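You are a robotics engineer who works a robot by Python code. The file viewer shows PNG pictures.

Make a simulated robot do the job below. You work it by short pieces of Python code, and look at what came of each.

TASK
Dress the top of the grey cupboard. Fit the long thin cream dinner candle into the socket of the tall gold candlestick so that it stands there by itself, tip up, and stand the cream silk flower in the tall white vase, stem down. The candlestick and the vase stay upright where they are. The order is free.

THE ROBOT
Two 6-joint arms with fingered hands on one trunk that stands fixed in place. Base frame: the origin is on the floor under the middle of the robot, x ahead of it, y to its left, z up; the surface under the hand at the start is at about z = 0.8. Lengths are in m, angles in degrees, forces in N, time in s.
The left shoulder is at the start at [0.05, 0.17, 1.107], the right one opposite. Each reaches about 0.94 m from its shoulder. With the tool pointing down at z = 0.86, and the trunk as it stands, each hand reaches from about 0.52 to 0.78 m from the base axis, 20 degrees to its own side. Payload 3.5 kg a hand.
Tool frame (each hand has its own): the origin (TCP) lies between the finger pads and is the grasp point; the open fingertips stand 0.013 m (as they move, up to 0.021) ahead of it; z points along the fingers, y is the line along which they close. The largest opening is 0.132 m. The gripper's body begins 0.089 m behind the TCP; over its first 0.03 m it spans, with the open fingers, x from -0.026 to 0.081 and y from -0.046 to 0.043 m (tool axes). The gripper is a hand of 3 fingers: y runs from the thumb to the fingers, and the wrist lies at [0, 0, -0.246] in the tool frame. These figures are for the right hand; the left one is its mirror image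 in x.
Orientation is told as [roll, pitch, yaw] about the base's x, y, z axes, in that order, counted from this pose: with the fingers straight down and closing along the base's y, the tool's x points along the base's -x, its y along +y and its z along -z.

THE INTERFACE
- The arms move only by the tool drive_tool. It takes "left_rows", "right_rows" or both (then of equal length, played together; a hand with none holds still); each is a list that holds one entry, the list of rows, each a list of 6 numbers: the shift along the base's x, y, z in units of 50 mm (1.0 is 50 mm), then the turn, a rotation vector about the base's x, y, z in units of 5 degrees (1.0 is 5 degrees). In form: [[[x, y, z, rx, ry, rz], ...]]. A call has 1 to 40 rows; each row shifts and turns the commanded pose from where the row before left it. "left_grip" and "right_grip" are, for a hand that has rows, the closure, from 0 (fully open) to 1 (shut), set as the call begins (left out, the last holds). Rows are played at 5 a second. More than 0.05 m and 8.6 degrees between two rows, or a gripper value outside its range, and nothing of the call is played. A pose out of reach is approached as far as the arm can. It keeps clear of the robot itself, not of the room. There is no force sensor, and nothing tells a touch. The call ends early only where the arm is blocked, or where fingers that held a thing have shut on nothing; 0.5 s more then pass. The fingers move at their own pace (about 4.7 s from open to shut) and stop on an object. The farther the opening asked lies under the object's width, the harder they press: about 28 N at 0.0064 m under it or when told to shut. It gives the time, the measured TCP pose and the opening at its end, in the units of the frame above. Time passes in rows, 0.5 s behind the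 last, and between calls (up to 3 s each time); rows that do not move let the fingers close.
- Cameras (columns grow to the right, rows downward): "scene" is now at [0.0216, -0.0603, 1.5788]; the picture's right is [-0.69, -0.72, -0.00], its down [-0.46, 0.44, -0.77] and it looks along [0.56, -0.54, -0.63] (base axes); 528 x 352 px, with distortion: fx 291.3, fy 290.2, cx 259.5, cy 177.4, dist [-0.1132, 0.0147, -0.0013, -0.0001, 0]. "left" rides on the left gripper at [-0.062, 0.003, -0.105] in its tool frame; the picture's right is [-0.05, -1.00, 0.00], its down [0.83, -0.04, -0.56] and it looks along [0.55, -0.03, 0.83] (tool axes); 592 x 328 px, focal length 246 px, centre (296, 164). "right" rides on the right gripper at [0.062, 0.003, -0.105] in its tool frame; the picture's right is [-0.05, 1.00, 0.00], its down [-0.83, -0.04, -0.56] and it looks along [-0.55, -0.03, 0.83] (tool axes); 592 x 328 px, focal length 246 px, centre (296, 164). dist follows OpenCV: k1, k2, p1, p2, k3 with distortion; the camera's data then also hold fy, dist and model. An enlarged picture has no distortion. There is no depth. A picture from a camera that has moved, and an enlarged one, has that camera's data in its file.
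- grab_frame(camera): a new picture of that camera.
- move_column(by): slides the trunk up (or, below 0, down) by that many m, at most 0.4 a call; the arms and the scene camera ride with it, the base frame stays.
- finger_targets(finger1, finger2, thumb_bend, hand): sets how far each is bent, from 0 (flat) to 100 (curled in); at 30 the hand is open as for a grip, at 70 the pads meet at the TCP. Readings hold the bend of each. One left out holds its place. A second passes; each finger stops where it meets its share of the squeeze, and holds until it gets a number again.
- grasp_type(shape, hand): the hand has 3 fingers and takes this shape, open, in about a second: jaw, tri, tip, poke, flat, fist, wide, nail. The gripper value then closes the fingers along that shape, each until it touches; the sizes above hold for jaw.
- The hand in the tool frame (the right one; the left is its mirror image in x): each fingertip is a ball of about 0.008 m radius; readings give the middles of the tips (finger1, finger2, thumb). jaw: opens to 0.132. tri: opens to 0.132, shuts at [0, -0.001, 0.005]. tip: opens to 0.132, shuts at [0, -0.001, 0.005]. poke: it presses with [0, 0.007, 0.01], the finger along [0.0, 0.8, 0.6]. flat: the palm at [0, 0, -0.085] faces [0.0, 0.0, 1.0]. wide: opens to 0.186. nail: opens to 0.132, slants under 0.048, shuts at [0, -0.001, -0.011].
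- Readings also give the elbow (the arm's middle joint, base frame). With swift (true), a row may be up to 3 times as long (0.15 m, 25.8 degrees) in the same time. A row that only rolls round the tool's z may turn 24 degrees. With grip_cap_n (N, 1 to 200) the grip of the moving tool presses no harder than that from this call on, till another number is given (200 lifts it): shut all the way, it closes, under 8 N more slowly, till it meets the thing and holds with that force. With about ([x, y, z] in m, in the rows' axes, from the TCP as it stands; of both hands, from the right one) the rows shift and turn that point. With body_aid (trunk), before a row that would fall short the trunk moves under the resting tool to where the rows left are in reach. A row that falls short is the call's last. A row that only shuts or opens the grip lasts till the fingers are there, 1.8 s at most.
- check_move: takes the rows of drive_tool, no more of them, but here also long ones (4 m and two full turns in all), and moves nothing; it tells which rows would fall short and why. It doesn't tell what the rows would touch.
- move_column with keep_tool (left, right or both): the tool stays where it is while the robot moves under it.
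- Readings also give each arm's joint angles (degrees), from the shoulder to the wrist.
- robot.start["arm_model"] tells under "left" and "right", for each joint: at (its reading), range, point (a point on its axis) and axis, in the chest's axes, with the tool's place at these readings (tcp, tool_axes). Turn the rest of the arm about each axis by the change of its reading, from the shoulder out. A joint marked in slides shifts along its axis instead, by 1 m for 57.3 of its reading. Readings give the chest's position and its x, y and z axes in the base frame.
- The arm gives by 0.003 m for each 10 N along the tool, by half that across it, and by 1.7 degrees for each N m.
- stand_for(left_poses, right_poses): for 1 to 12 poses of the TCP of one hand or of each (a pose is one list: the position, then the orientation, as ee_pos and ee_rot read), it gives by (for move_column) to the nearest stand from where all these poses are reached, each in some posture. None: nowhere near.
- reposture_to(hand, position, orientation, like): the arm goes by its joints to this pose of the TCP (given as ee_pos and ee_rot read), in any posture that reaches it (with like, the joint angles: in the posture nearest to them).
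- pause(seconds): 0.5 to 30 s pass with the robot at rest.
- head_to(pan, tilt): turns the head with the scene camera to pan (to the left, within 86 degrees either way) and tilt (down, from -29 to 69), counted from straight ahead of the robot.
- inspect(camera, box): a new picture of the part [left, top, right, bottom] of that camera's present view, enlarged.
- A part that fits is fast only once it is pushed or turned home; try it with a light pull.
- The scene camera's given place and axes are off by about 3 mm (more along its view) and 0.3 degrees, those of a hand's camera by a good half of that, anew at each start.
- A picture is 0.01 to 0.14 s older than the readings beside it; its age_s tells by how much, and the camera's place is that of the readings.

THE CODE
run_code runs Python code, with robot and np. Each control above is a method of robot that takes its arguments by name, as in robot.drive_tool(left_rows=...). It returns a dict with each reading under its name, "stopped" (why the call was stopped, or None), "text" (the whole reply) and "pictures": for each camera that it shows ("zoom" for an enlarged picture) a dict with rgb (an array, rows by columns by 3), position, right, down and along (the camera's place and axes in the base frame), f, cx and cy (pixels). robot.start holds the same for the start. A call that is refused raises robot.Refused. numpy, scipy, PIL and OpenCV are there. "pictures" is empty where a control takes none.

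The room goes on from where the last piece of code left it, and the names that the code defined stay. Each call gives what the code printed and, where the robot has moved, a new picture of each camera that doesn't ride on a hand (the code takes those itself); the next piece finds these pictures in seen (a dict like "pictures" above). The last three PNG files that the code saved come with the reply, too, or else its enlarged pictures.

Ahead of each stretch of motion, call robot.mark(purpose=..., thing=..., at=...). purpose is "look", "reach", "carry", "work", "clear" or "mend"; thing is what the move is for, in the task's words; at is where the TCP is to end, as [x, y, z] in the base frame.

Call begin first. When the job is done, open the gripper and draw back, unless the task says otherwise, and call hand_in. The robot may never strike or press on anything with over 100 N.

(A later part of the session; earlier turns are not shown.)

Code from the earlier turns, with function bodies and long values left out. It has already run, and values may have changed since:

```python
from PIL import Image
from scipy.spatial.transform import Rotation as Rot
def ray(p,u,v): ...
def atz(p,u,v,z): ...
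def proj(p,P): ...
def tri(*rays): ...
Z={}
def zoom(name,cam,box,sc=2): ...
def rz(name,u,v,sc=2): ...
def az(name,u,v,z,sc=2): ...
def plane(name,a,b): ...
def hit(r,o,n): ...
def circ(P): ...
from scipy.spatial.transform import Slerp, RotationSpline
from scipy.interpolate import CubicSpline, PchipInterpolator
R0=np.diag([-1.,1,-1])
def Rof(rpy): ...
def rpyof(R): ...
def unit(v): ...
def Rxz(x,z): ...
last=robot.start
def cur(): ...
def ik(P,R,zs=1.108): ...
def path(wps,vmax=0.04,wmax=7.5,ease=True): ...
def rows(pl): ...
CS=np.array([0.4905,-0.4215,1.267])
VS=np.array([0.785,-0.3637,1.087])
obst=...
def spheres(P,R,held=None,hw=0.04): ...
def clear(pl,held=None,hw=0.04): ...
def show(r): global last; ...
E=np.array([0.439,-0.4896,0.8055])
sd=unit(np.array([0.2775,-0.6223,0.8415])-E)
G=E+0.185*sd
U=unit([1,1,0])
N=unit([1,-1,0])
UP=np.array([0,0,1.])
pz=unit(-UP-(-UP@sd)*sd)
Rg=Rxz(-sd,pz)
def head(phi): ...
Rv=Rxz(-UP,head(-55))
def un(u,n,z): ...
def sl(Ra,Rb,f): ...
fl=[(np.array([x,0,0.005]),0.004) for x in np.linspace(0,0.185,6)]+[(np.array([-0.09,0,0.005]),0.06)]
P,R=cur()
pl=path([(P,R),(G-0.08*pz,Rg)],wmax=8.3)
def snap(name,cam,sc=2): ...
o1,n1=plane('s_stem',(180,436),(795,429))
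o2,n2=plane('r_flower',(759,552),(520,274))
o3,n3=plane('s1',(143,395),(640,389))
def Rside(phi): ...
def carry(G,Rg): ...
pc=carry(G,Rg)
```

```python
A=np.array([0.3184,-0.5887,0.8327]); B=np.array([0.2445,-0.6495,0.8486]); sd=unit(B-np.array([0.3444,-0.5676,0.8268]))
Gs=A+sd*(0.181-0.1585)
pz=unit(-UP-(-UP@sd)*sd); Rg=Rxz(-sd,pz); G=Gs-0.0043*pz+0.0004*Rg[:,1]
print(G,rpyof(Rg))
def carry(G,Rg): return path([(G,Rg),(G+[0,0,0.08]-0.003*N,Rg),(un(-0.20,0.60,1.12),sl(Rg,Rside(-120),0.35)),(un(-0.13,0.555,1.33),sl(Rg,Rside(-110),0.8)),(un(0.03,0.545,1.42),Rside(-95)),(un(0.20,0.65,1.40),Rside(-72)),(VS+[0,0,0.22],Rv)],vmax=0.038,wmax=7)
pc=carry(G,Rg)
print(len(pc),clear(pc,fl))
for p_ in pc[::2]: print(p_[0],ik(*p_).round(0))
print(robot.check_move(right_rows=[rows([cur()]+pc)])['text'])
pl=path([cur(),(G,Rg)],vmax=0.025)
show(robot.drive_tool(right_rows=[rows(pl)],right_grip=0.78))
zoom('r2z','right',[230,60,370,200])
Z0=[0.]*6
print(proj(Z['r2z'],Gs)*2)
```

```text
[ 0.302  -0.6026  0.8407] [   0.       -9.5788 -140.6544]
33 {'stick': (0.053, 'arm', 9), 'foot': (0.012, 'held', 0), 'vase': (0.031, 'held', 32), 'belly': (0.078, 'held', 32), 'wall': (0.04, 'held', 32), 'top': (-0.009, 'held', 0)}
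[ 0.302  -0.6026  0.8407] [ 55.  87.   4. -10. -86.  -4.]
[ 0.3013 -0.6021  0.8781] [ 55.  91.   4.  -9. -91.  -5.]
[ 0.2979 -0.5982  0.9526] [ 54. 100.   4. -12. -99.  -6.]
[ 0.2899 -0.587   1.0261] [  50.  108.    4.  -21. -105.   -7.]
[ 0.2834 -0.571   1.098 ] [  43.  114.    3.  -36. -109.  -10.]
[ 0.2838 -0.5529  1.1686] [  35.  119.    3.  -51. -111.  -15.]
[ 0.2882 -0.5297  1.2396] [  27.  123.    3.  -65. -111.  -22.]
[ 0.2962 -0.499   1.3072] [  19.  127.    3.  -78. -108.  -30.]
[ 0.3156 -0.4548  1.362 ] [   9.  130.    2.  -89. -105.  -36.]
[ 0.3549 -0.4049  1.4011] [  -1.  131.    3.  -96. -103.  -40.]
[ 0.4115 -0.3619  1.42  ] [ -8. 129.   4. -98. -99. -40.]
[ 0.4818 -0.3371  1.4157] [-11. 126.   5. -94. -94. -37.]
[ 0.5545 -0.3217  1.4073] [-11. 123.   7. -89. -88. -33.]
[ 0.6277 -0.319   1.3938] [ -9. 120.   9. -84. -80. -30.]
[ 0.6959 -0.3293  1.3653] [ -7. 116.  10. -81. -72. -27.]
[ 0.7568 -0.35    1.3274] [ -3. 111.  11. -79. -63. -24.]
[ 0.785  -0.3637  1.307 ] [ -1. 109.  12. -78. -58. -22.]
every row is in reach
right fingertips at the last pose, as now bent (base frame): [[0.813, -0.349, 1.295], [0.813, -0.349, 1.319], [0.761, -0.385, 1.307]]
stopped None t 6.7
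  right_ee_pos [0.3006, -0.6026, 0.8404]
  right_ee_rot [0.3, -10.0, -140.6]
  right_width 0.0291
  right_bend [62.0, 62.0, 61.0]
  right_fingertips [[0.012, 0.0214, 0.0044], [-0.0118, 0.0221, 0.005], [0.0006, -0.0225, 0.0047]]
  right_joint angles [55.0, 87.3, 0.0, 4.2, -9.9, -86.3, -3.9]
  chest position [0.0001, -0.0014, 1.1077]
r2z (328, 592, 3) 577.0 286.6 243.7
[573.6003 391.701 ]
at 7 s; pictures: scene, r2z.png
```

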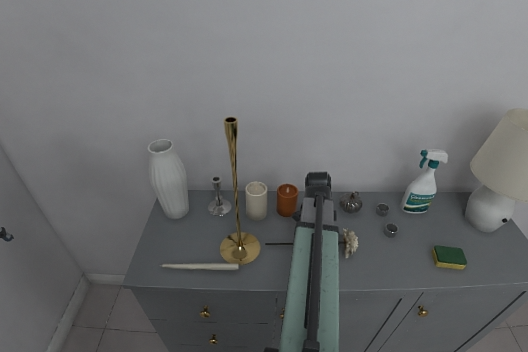

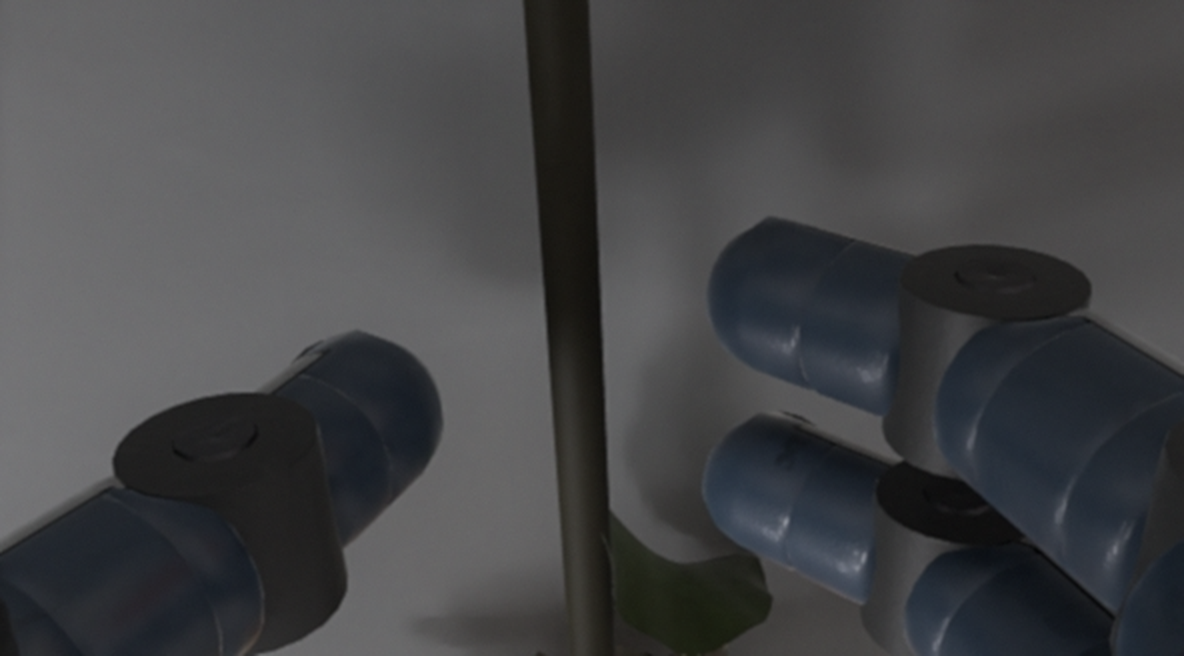

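```python
show(robot.drive_tool(right_rows=[[Z0,Z0]],right_grip=1.0,grip_cap_n=12))
zoom('r3z','right',[230,60,370,200])
snap('r3','right')
```

```text
stopped None t 8.5
  right_ee_pos [0.3007, -0.6025, 0.8405]
  right_ee_rot [0.3, -9.9, -140.5]
  right_width 0.003
  right_bend [70.0, 70.0, 69.0]
  right_fingertips [[0.0124, 0.0081, 0.0051], [-0.0124, 0.0081, 0.0054], [-0.0003, -0.0091, 0.0036]]
  right_joint angles [55.0, 87.3, 0.0, 4.2, -9.9, -86.3, -3.9]
  chest position [0.0, -0.0014, 1.1077]
r3z (328, 592, 3) 577.0 286.6 243.7
at 9 s; pictures: scene, r3z.png, r3.png
```

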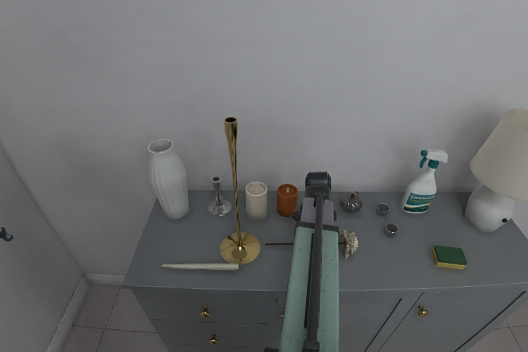

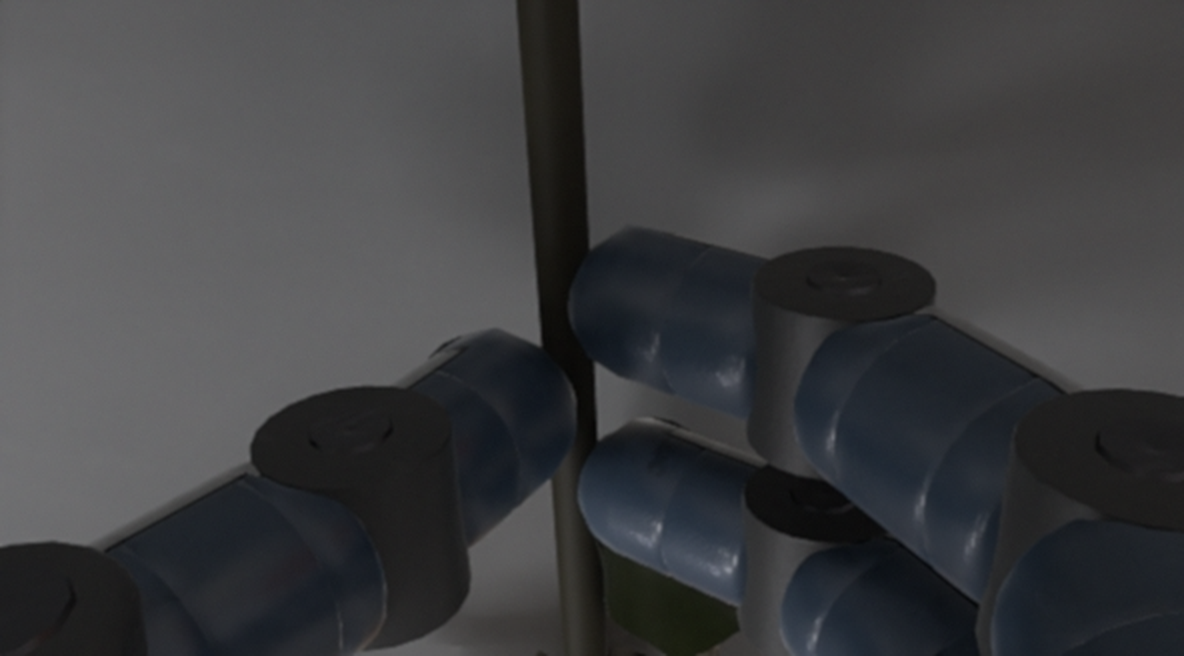

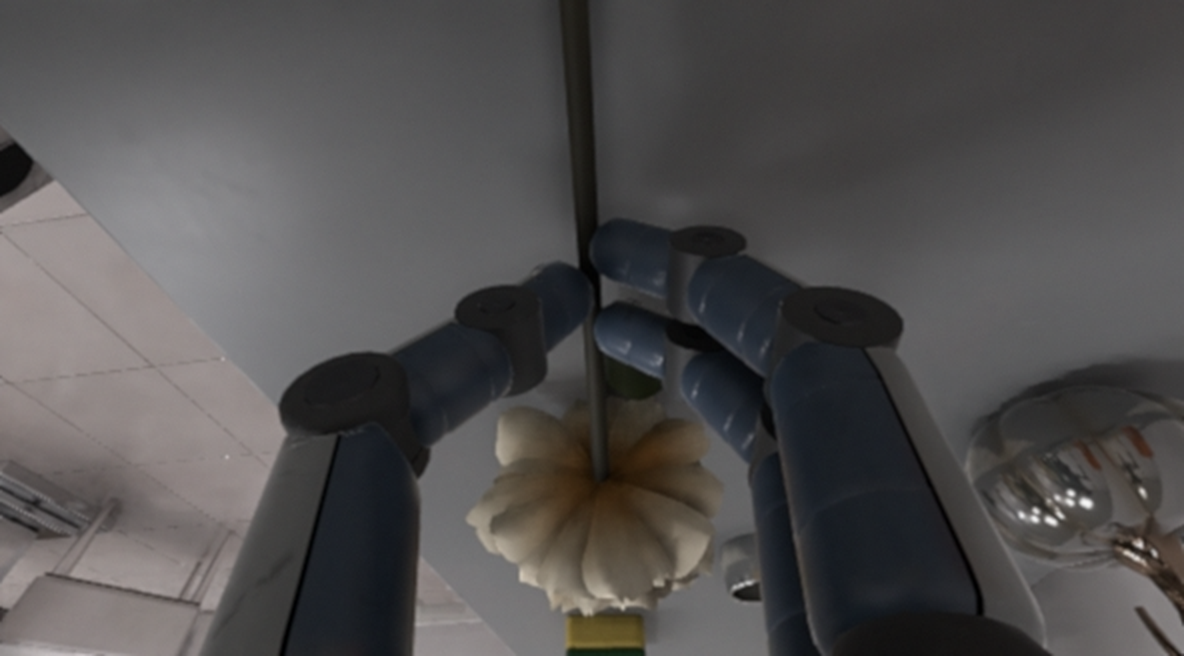

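```python
from scipy.ndimage import gaussian_filter1d
def edges(name,v,lo,hi,ch=2):
    im=Z[name]['rgb'].astype(float); r=im[v-2:v+3,:,ch].mean(0); g=gaussian_filter1d(r,1.0,order=1)
    def sub(i): return i+0.5*(g[i-1]-g[i+1])/(g[i-1]-2*g[i]+g[i+1])
    a=lo+np.argmin(g[lo:hi]); b=lo+np.argmax(g[lo:hi]); return sub(a),sub(b)
for name in('r1z','r2z','r3z'):
    p=Z[name]
    for ds in(-0.038,-0.033,-0.028,-0.023):
        X=Gs+sd*ds; u,v=proj(p,X); a,b=edges(name,int(round(v)),int(u-25),int(u+25)); dep=(X-p['position'])@p['along']
        print(name,ds,round(u,1),round((a+b)/2,1),round(b-a,2),round(dep,4),'dia',round((b-a)*dep/p['f'],5))
P,R=cur()
J,e=tri(rz('r1',601,343),rz('r3',601,477)); print(J,e,R.T@(J-P),R.T@(Gs-P))
for t in last['right_fingertips']: print(proj(Z['r3z'],P+R@t)*2, 0.008*1154/((P+R@t-Z['r3z']['position'])@Z['r3z']['along']))
print(last['text'])
```

```text
r1z -0.038 284.3 285.3 15.56 0.1657 dia 0.00575
r1z -0.033 285.0 285.9 15.24 0.1685 dia 0.00572
r1z -0.028 285.7 286.6 15.09 0.1713 dia 0.00576
r1z -0.023 286.3 287.3 14.89 0.174 dia 0.00577
r2z -0.038 275.9 278.0 32.23 0.1028 dia 0.00574
r2z -0.033 277.6 279.5 31.32 0.1056 dia 0.00573
r2z -0.028 279.2 281.2 30.56 0.1084 dia 0.00574
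r2z -0.023 280.7 282.7 29.71 0.1112 dia 0.00572
r3z -0.038 276.2 273.7 30.73 0.1029 dia 0.00548
r3z -0.033 277.8 275.4 29.63 0.1057 dia 0.00543
r3z -0.028 279.4 277.0 29.0 0.1085 dia 0.00545
r3z -0.023 280.9 278.6 28.36 0.1113 dia 0.00547
[ 0.2424 -0.6504  0.8462] [0.0005526223898157392, 0.0005526223898158904] [-0.0753 -0.0002  0.0073] [0.0009 0.0005 0.004 ]
[641.5348 285.1917] 77.86411562568517
[645.8612 484.0848] 69.61425033983521
[485.673  407.5324] 73.91476962426536
time_s: 8.5
left_ee_pos: [0.6821, 0.1694, 1.105]
left_ee_rot: [0.1, 0.1, 0.1]
left_width: 0.1318
left_shape: jaw
left_bend: [30.0, 30.0, 30.0]
left_fingertips: [[-0.012, 0.0743, 0.0042], [0.0118, 0.0738, 0.0054], [0.0003, -0.0754, 0.0036]]
left_joint angles: [0.0, 111.2, 0.0, 14.8, 0.0, -111.2, 90.0]
left_elbow: [0.5912, 0.1706, 1.3174]
right_ee_pos: [0.3007, -0.6025, 0.8405]
right_ee_rot: [0.3, -9.9, -140.5]
right_width: 0.003
right_shape: jaw
right_bend: [70.0, 70.0, 69.0]
right_fingertips: [[0.0124, 0.0081, 0.0051], [-0.0124, 0.0081, 0.0054], [-0.0003, -0.0091, 0.0036]]
right_joint angles: [55.0, 87.3, 0.0, 4.2, -9.9, -86.3, -3.9]
right_elbow: [0.2765, -0.4912, 1.0864]
right joints allow a turn about the tool's z of: [170.0, -160.0]
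trunk travel left (down, up): [-0.592, 0.118]
chest position: [0.0, -0.0014, 1.1077]
chest axes: [[1.0, 0.0, 0.0], [0.0, 1.0, 0.0005], [0.0, -0.0005, 1.0]]
head pan, tilt: [-43.9, 39.2]
at 9 s; pictures: none, as the robot has not moved
```

```python
zoom('s3','scene',[250,180,400,290])
def vedges(name,u,lo,hi,ch=2):
    im=Z[name]['rgb'].astype(float); r=im[:,u-2:u+3,ch].mean(1); g=gaussian_filter1d(r,1.0,order=1)
    def sub(i): return i+0.5*(g[i-1]-g[i+1])/(g[i-1]-2*g[i]+g[i+1])
    a=lo+np.argmin(g[lo:hi]); b=lo+np.argmax(g[lo:hi]); return sub(a),sub(b)
for n in('s1','s3'):
    print(n,Z[n]['position'],[np.round(vedges(n,u,185,208),2) for u in(80,110,140,309)])
a=Z['s1']['rgb'][130:260,50:390];b=Z['s3']['rgb'][130:260,50:390]
Image.fromarray(np.vstack([a,b])).resize((1360,1040),Image.LANCZOS).save('cmp.png')
```

```text
s3 (354, 528, 3) 888.7 53.8 -8.1
s1 [ 0.0217 -0.0601  1.5788] [array([194.03, 200.17]), array([193.87, 200.01]), array([193.49, 199.6 ]), array([191.6 , 197.78])]
s3 [ 0.0217 -0.0601  1.5788] [array([194.82, 200.74]), array([194.42, 200.33]), array([194.06, 200.11]), array([192.37, 198.39])]
at 9 s; pictures: s3.png, cmp.png
```

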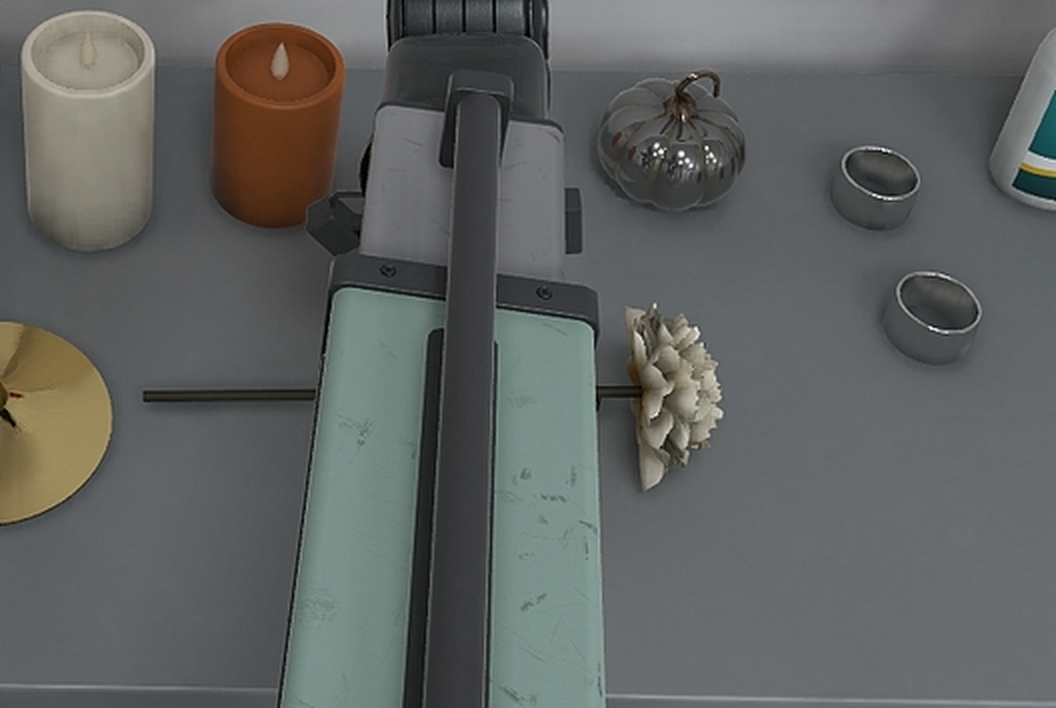

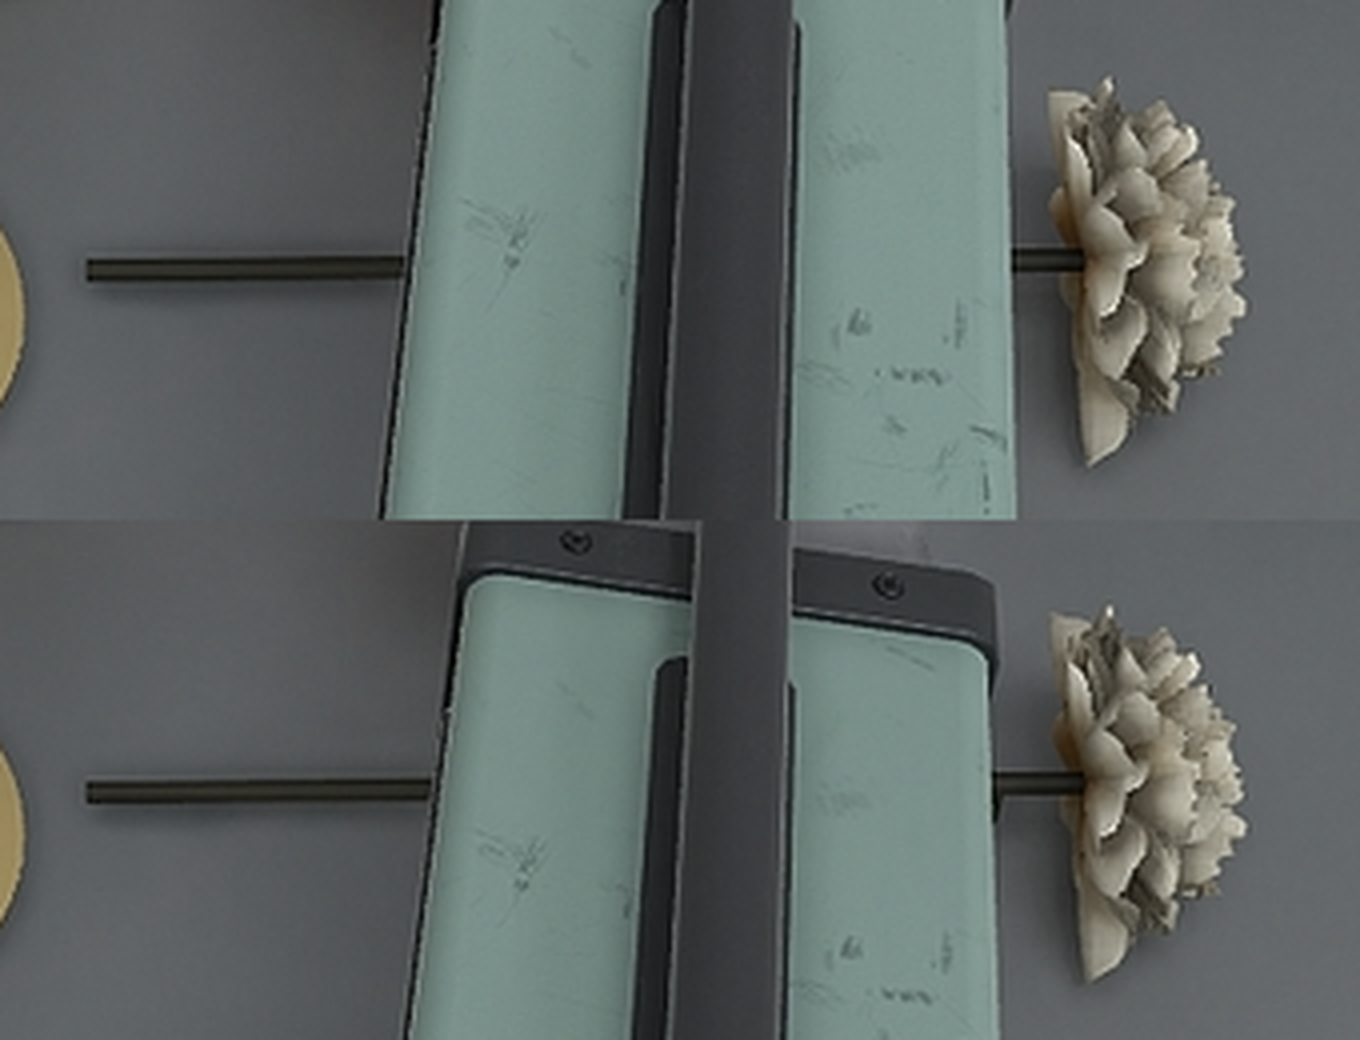

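```python
P,R=cur(); pc=carry(P,R)
robot.mark(purpose='carry',thing='cream silk flower',at=[0.783,-0.360,1.12])
show(robot.drive_tool(right_rows=[rows(pc[:4])]))
zoom('r4z','right',[230,60,370,200])
zoom('s4','scene',[250,180,400,290])
```

```text
stopped None t 9.6
  right_ee_pos [0.2974, -0.6008, 0.9143]
  right_ee_rot [0.3, -9.4, -140.4]
  right_width 0.0028
  right_bend [70.0, 70.0, 69.0]
  right_fingertips [[0.0124, 0.0081, 0.0051], [-0.0124, 0.0081, 0.0054], [-0.0003, -0.0091, 0.0036]]
  right_joint angles [55.4, 96.0, 0.0, 4.2, -9.4, -94.8, -5.8]
  chest position [0.0, -0.0014, 1.1077]
r4z (328, 592, 3) 577.0 286.6 243.7
s4 (354, 528, 3) 888.7 53.8 -8.1
at 10 s; pictures: scene, r4z.png, s4.png
```

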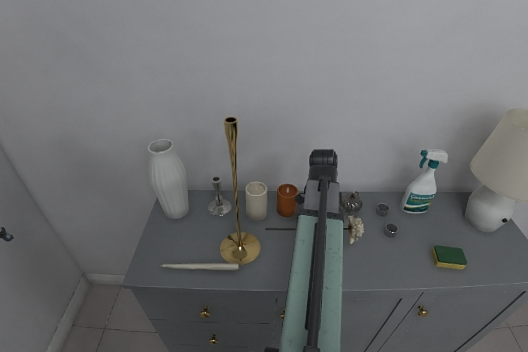

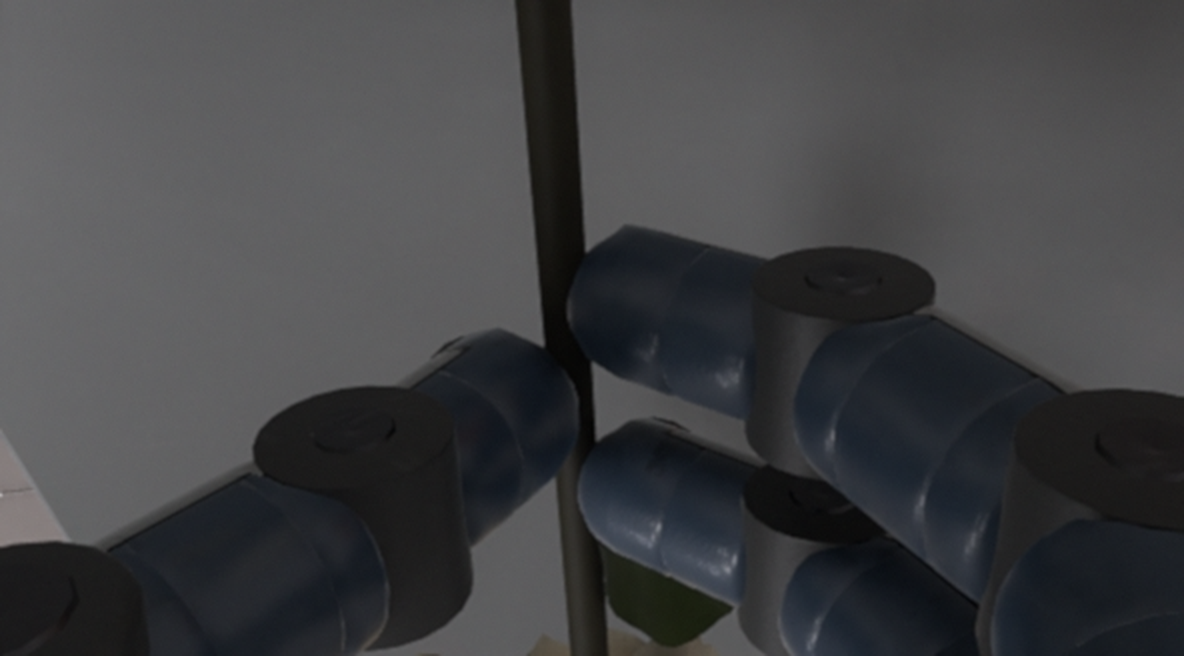

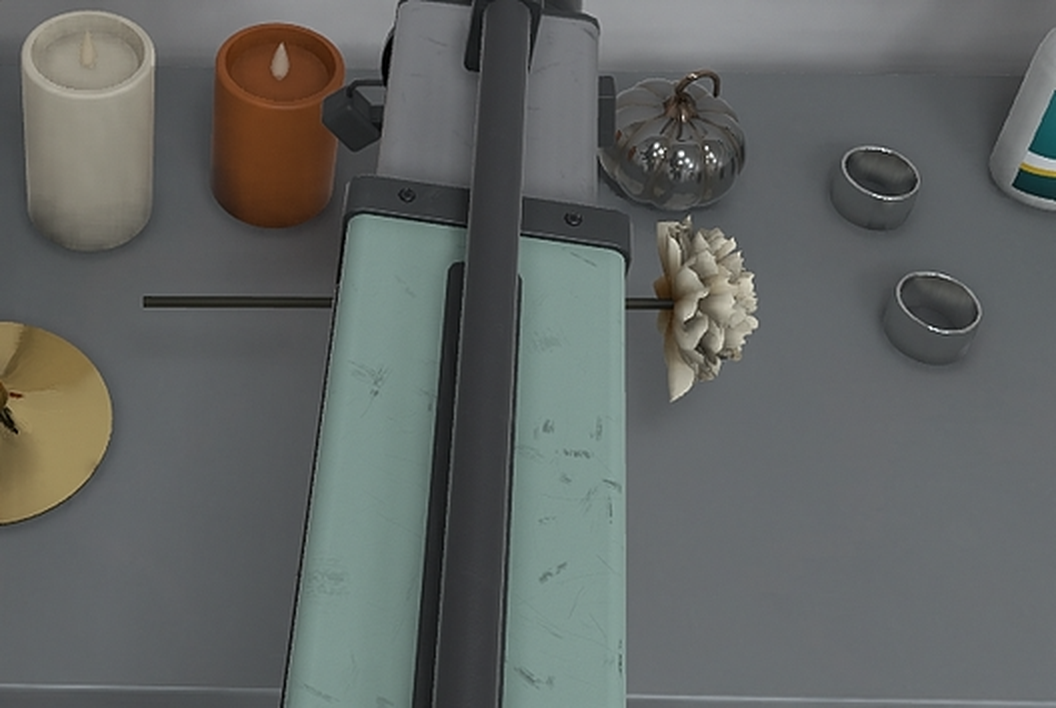

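```python
P,R=cur()
pc=path([(P,R),(un(-0.22,0.595,1.13),sl(R,Rside(-120),0.35)),(un(-0.15,0.55,1.34),sl(R,Rside(-110),0.8)),(un(0.03,0.54,1.425),Rside(-95)),(un(0.20,0.65,1.41),Rside(-72)),(VS+[0,0,0.22]-0.003*head(-55),Rv)],vmax=0.036,wmax=6.5)
c=clear(pc,fl); t=robot.check_move(right_rows=[rows(pc)])['text']; print(len(pc),c,t)
if t.startswith('every row') and c['stick'][0]>0.05:
    show(robot.drive_tool(right_rows=[rows(pc)]))
    snap('r5','right'); zoom('s5','scene',[70,30,250,190])
```

```text
34 {'stick': (0.058, 'held', 22), 'foot': (0.071, 'held', 0), 'vase': (0.031, 'held', 33), 'belly': (0.078, 'held', 33), 'wall': (0.043, 'held', 33), 'top': (0.064, 'held', 0)} every row is in reach
right fingertips at the last pose, as now bent (base frame): [[0.795, -0.36, 1.296], [0.795, -0.36, 1.32], [0.78, -0.368, 1.308]]
stopped None t 16.7
  right_ee_pos [0.7861, -0.3597, 1.3073]
  right_ee_rot [142.8, -89.6, 162.0]
  right_width 0.0022
  right_bend [70.0, 71.0, 69.0]
  right_fingertips [[0.0118, 0.0067, 0.0044], [-0.0123, 0.0068, 0.0052], [-0.0003, -0.0091, 0.0036]]
  right_joint angles [-1.2, 108.6, 0.0, 11.9, -78.4, -58.3, -21.5]
  chest position [0.0001, -0.0008, 1.106]
s5 (354, 528, 3) 592.8 483.1 326.5
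at 17 s; pictures: scene, r5.png, s5.png
```

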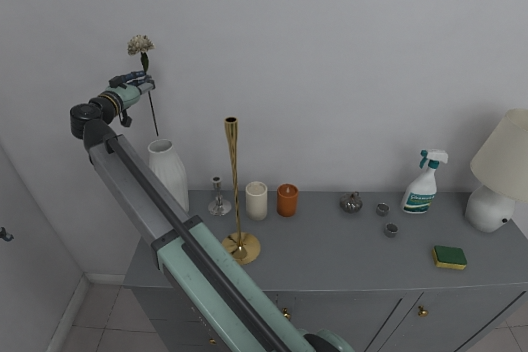

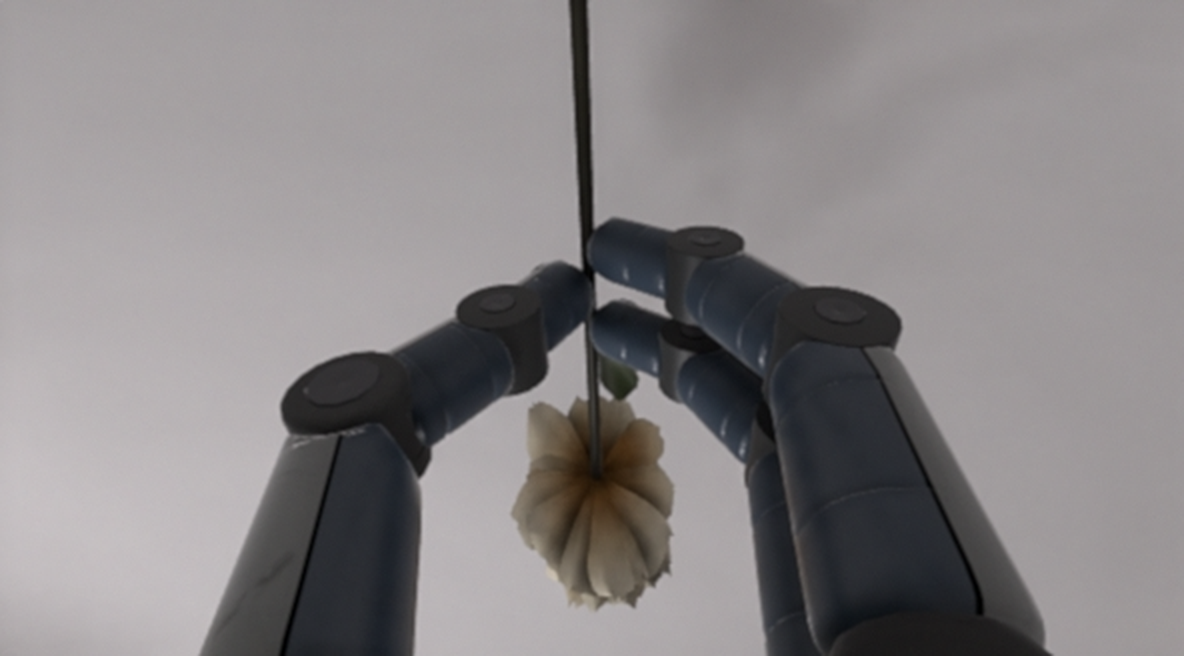

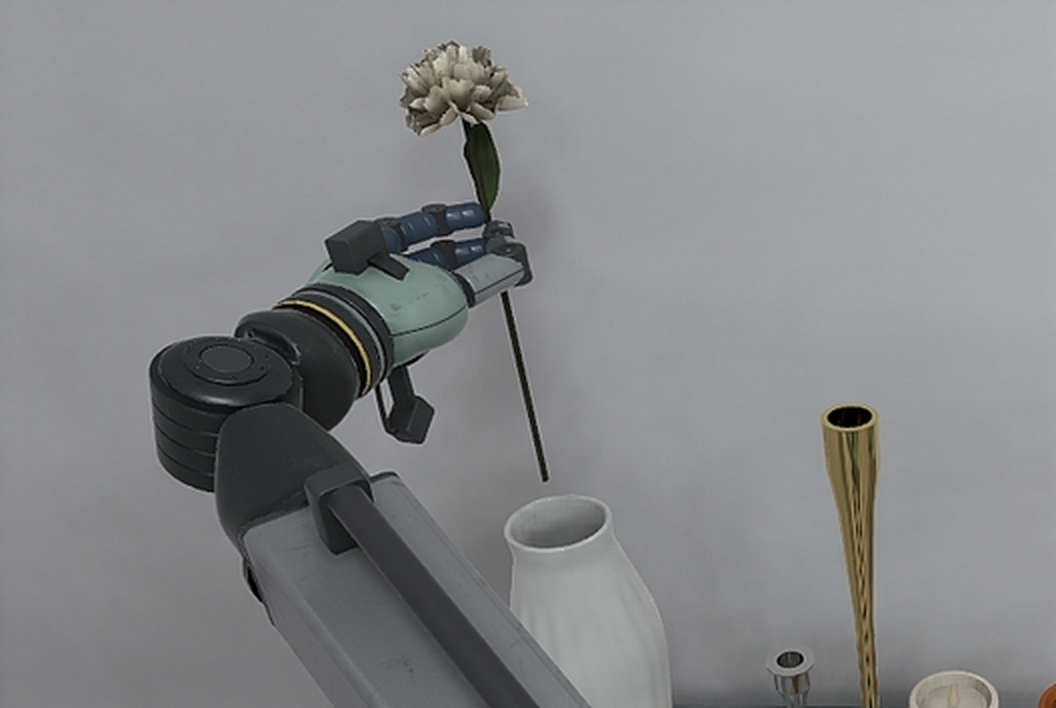

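```python
o,n=plane('r5',(579,5),(595,470))
e=hit(rz('s5',546,481),o,n); m=hit(rz('s5',506,300),o,n); P,R=cur(); print(e,m,R.T@(e-P),R.T@(m-P),e-VS)
print(proj(Z['s5'],VS)*2,proj(Z['s5'],CS)*2)
for q in ([0.062,0.003,-0.105],[-0.062,0,-0.105],[-0.05,0,-0.15],[-0.06,0,-0.14],[0,0,-0.246],[0,0,0]): print(q,proj(Z['s5'],P+R@q)*2)
zoom('r5z','right',[230,60,370,200])
zoom('s5z','scene',[100,30,190,130])
```

```text
[ 0.7956 -0.3666  1.1173] [ 0.7927 -0.37    1.258 ] [0.1901 0.0031 0.01  ] [ 0.0494 -0.0006  0.0119] [ 0.0106 -0.0029  0.0303]
[557.954  521.7352] [850.0881 416.3821]
[0.062, 0.003, -0.105] [410.7773 395.7742]
[-0.062, 0, -0.105] [348.0941 187.566 ]
[-0.05, 0, -0.15] [304.4395 239.666 ]
[-0.06, 0, -0.14] [309.5599 213.5781]
[0, 0, -0.246] [218.1727 413.9564]
[0, 0, 0] [476.6602 232.7599]
r5z (328, 592, 3) 577.0 286.6 243.7
s5z (354, 528, 3) 939.1 651.8 508.8
at 17 s; pictures: r5z.png, s5z.png
```

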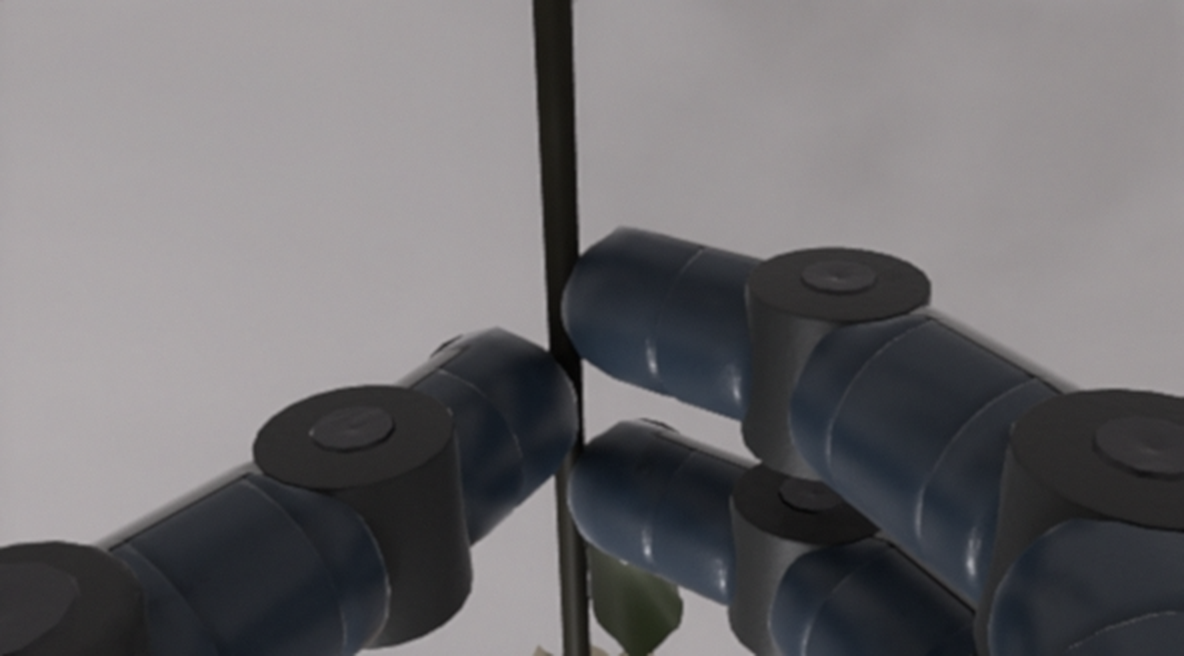

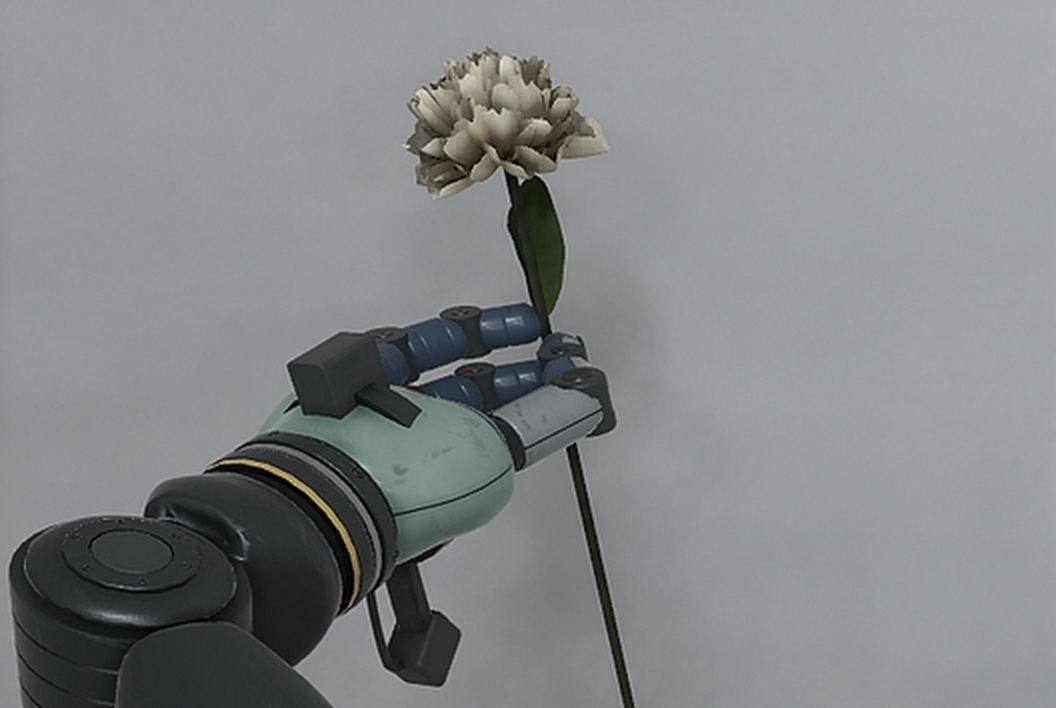

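```python
P,R=cur()
T=np.array([0.779,-0.357,1.121])
pl=path([(P,R),(np.r_[T[:2],1.27],Rv),(T,Rv)],vmax=0.025)
print(len(pl),clear(pl),robot.check_move(right_rows=[rows(pl)])['text'])
robot.mark(purpose='carry',thing='cream silk flower',at=list(map(float,T)))
show(robot.drive_tool(right_rows=[rows(pl)]))
snap('r6','right'); zoom('s6','scene',[90,80,230,200])
```

```text
11 {'vase': (0.009, 'fing', 10), 'belly': (0.029, 'cam', 10)} every row is in reach
right fingertips at the last pose, as now bent (base frame): [[0.787, -0.358, 1.11], [0.787, -0.358, 1.134], [0.772, -0.366, 1.122]]
stopped None t 19.2
  right_ee_pos [0.7774, -0.3572, 1.1223]
  right_ee_rot [-9.0, -89.7, -45.6]
  right_width 0.0022
  right_bend [70.0, 71.0, 69.0]
  right_fingertips [[0.0118, 0.0067, 0.0044], [-0.0123, 0.0068, 0.0052], [-0.0003, -0.0091, 0.0036]]
  right_joint angles [-1.3, 91.7, 0.0, 9.5, -88.5, -56.2, -2.3]
  chest position [0.0001, -0.0009, 1.106]
s6 (354, 528, 3) 814.2 555.2 287.6
at 19 s; pictures: scene, r6.png, s6.png
```

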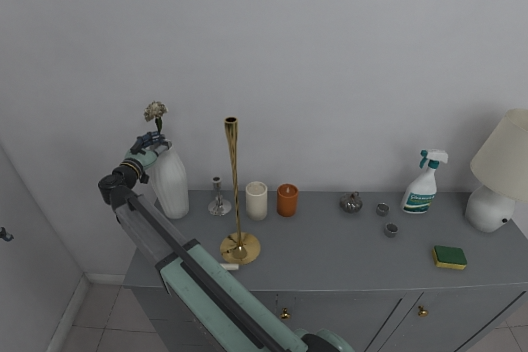

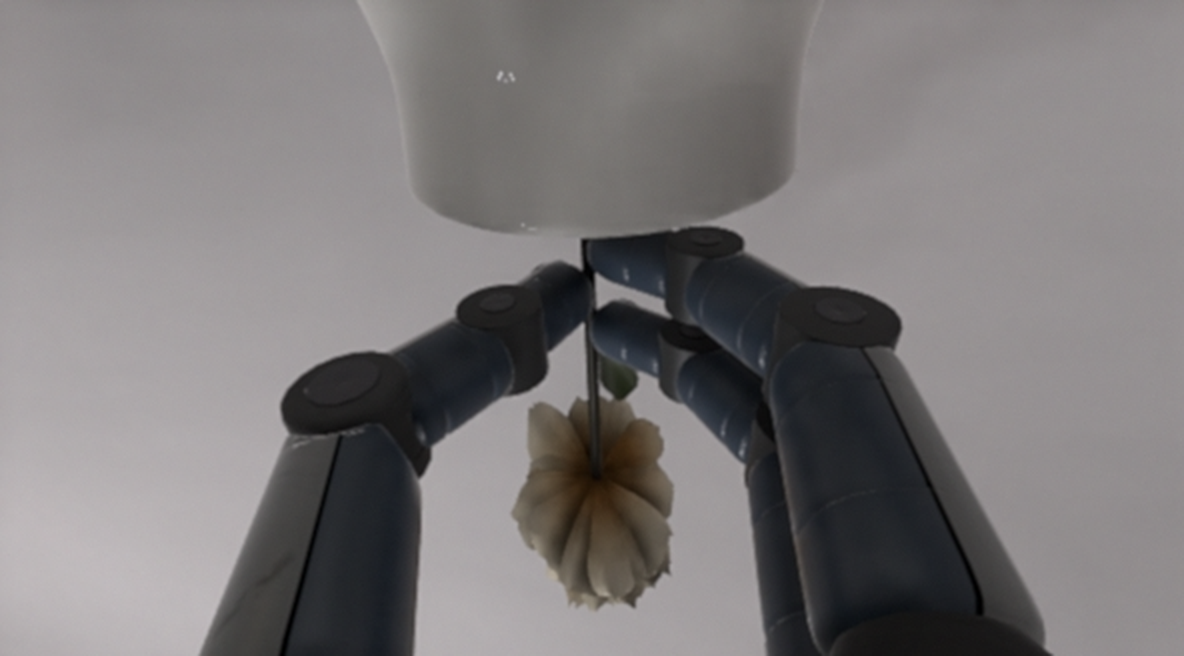

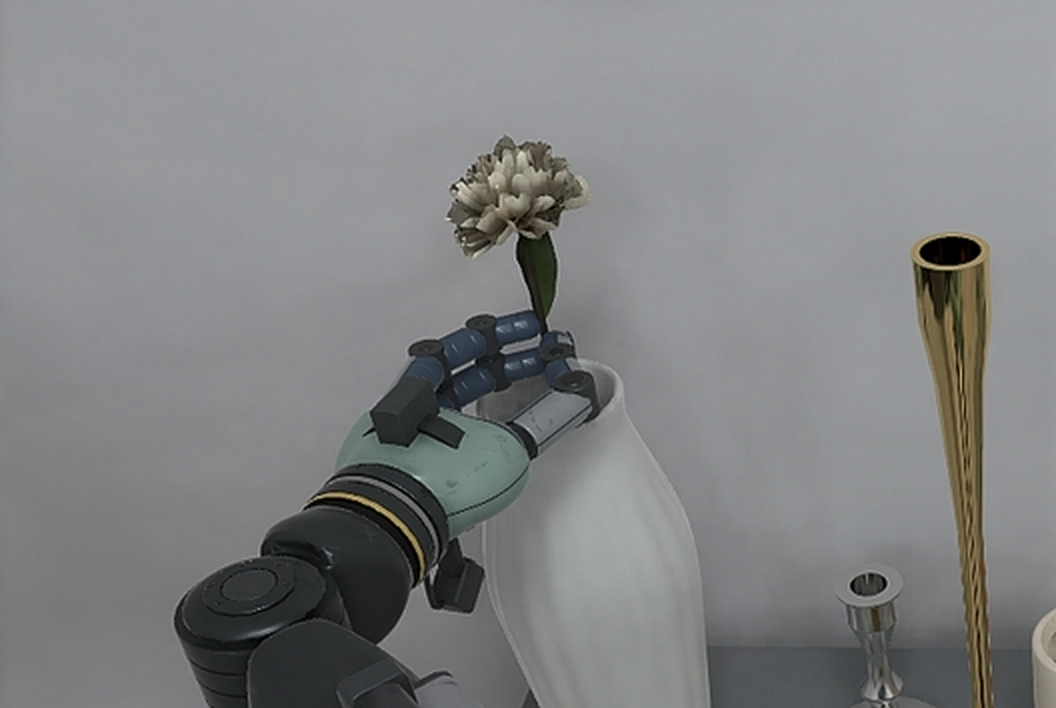

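```python
P,R=cur()
robot.mark(purpose='clear',thing='cream silk flower',at=list(map(float,P-0.09*head(-55))))
show(robot.drive_tool(right_rows=[[Z0,Z0]],right_grip=0.3))
snap('r7','right'); zoom('s7','scene',[90,80,230,200])
```

```text
stopped None t 21.1
  right_ee_pos [0.7773, -0.3571, 1.1222]
  right_ee_rot [-10.2, -89.7, -44.7]
  right_width 0.0889
  right_bend [42.0, 42.0, 43.0]
  right_fingertips [[0.0121, 0.054, 0.0056], [-0.012, 0.0542, 0.0049], [0.0004, -0.0555, 0.0037]]
  right_joint angles [-1.3, 91.8, 0.0, 9.5, -88.4, -56.2, -2.4]
  chest position [0.0, -0.0009, 1.106]
s7 (354, 528, 3) 814.2 555.2 287.6
at 21 s; pictures: scene, r7.png, s7.png
```

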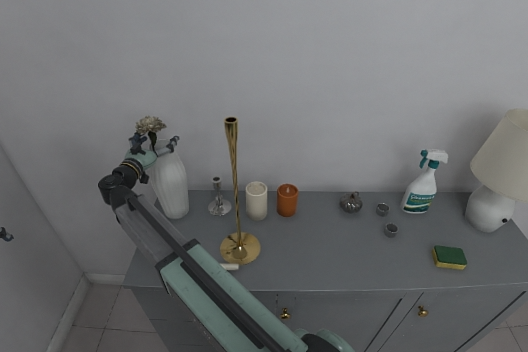

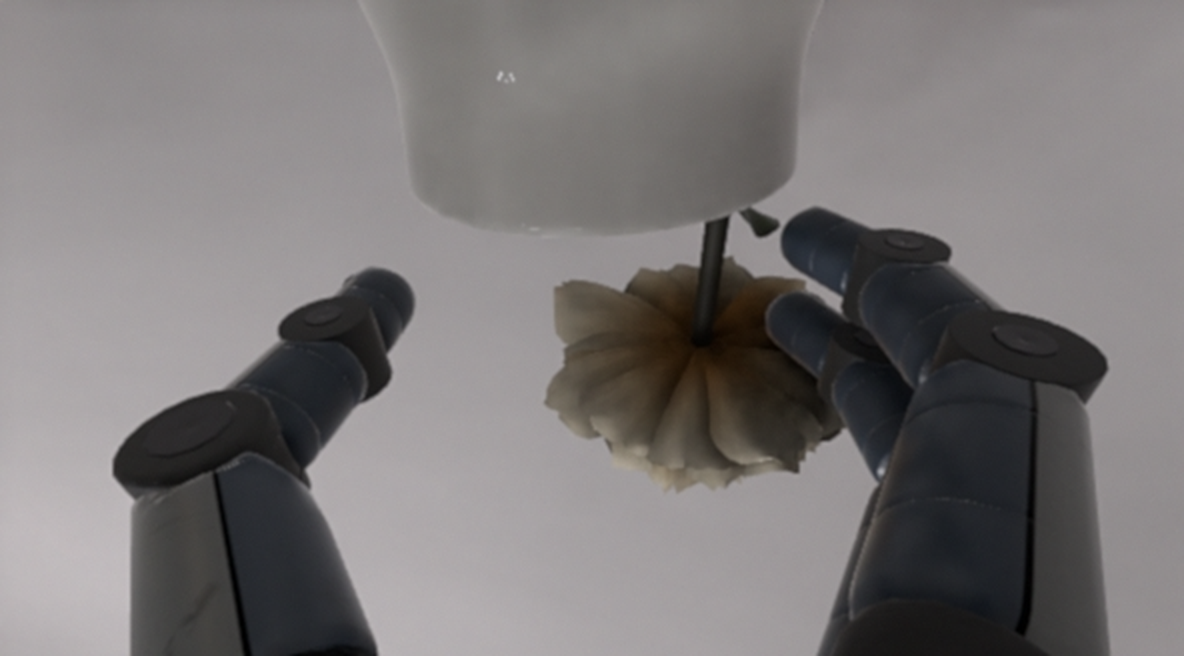

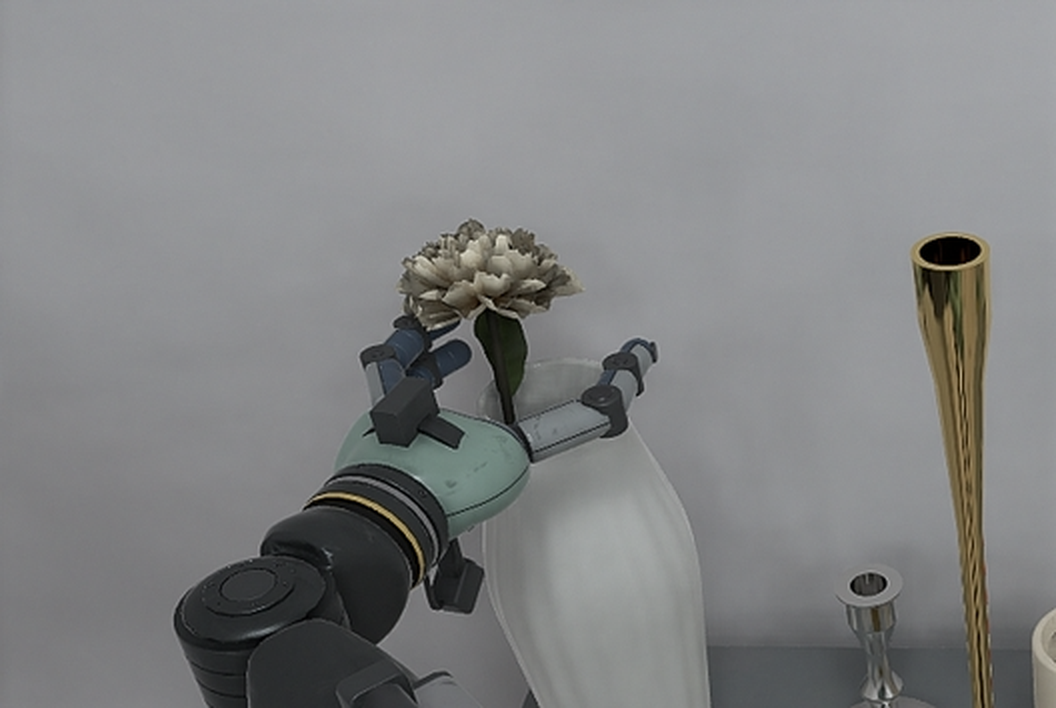

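```python
P,R=cur()
T=P-0.10*R[:,2]+0.03*R[:,1]
pl=path([(P,R),(P-0.04*R[:,2]+0.02*R[:,1],R),(T,R)],vmax=0.02)
print(robot.check_move(right_rows=[rows(pl)])['text'],clear(pl,hw=0.06))
robot.mark(purpose='clear',thing='cream silk flower',at=list(map(float,T)))
show(robot.drive_tool(right_rows=[rows(pl)]))
snap('r8','right'); zoom('s8','scene',[90,80,230,200])
```

```text
every row is in reach
right fingertips at the last pose, as now bent (base frame): [[0.792, -0.232, 1.11], [0.792, -0.232, 1.134], [0.702, -0.294, 1.122]] {'vase': (0.013, 'fing', 0), 'belly': (0.031, 'cam', 0), 'lhand': (0.087, 'arm', 8)}
stopped None t 23.3
  right_ee_pos [0.745, -0.2593, 1.1216]
  right_ee_rot [-6.8, -89.6, -47.9]
  right_width 0.0888
  right_bend [42.0, 42.0, 43.0]
  right_fingertips [[0.0121, 0.054, 0.0056], [-0.012, 0.0542, 0.0049], [0.0004, -0.0555, 0.0037]]
  right_joint angles [-11.5, 91.8, 0.0, 8.3, -88.9, -66.3, -2.1]
  chest position [0.0, -0.0007, 1.106]
s8 (354, 528, 3) 814.2 555.2 287.6
at 23 s; pictures: scene, r8.png, s8.png
```

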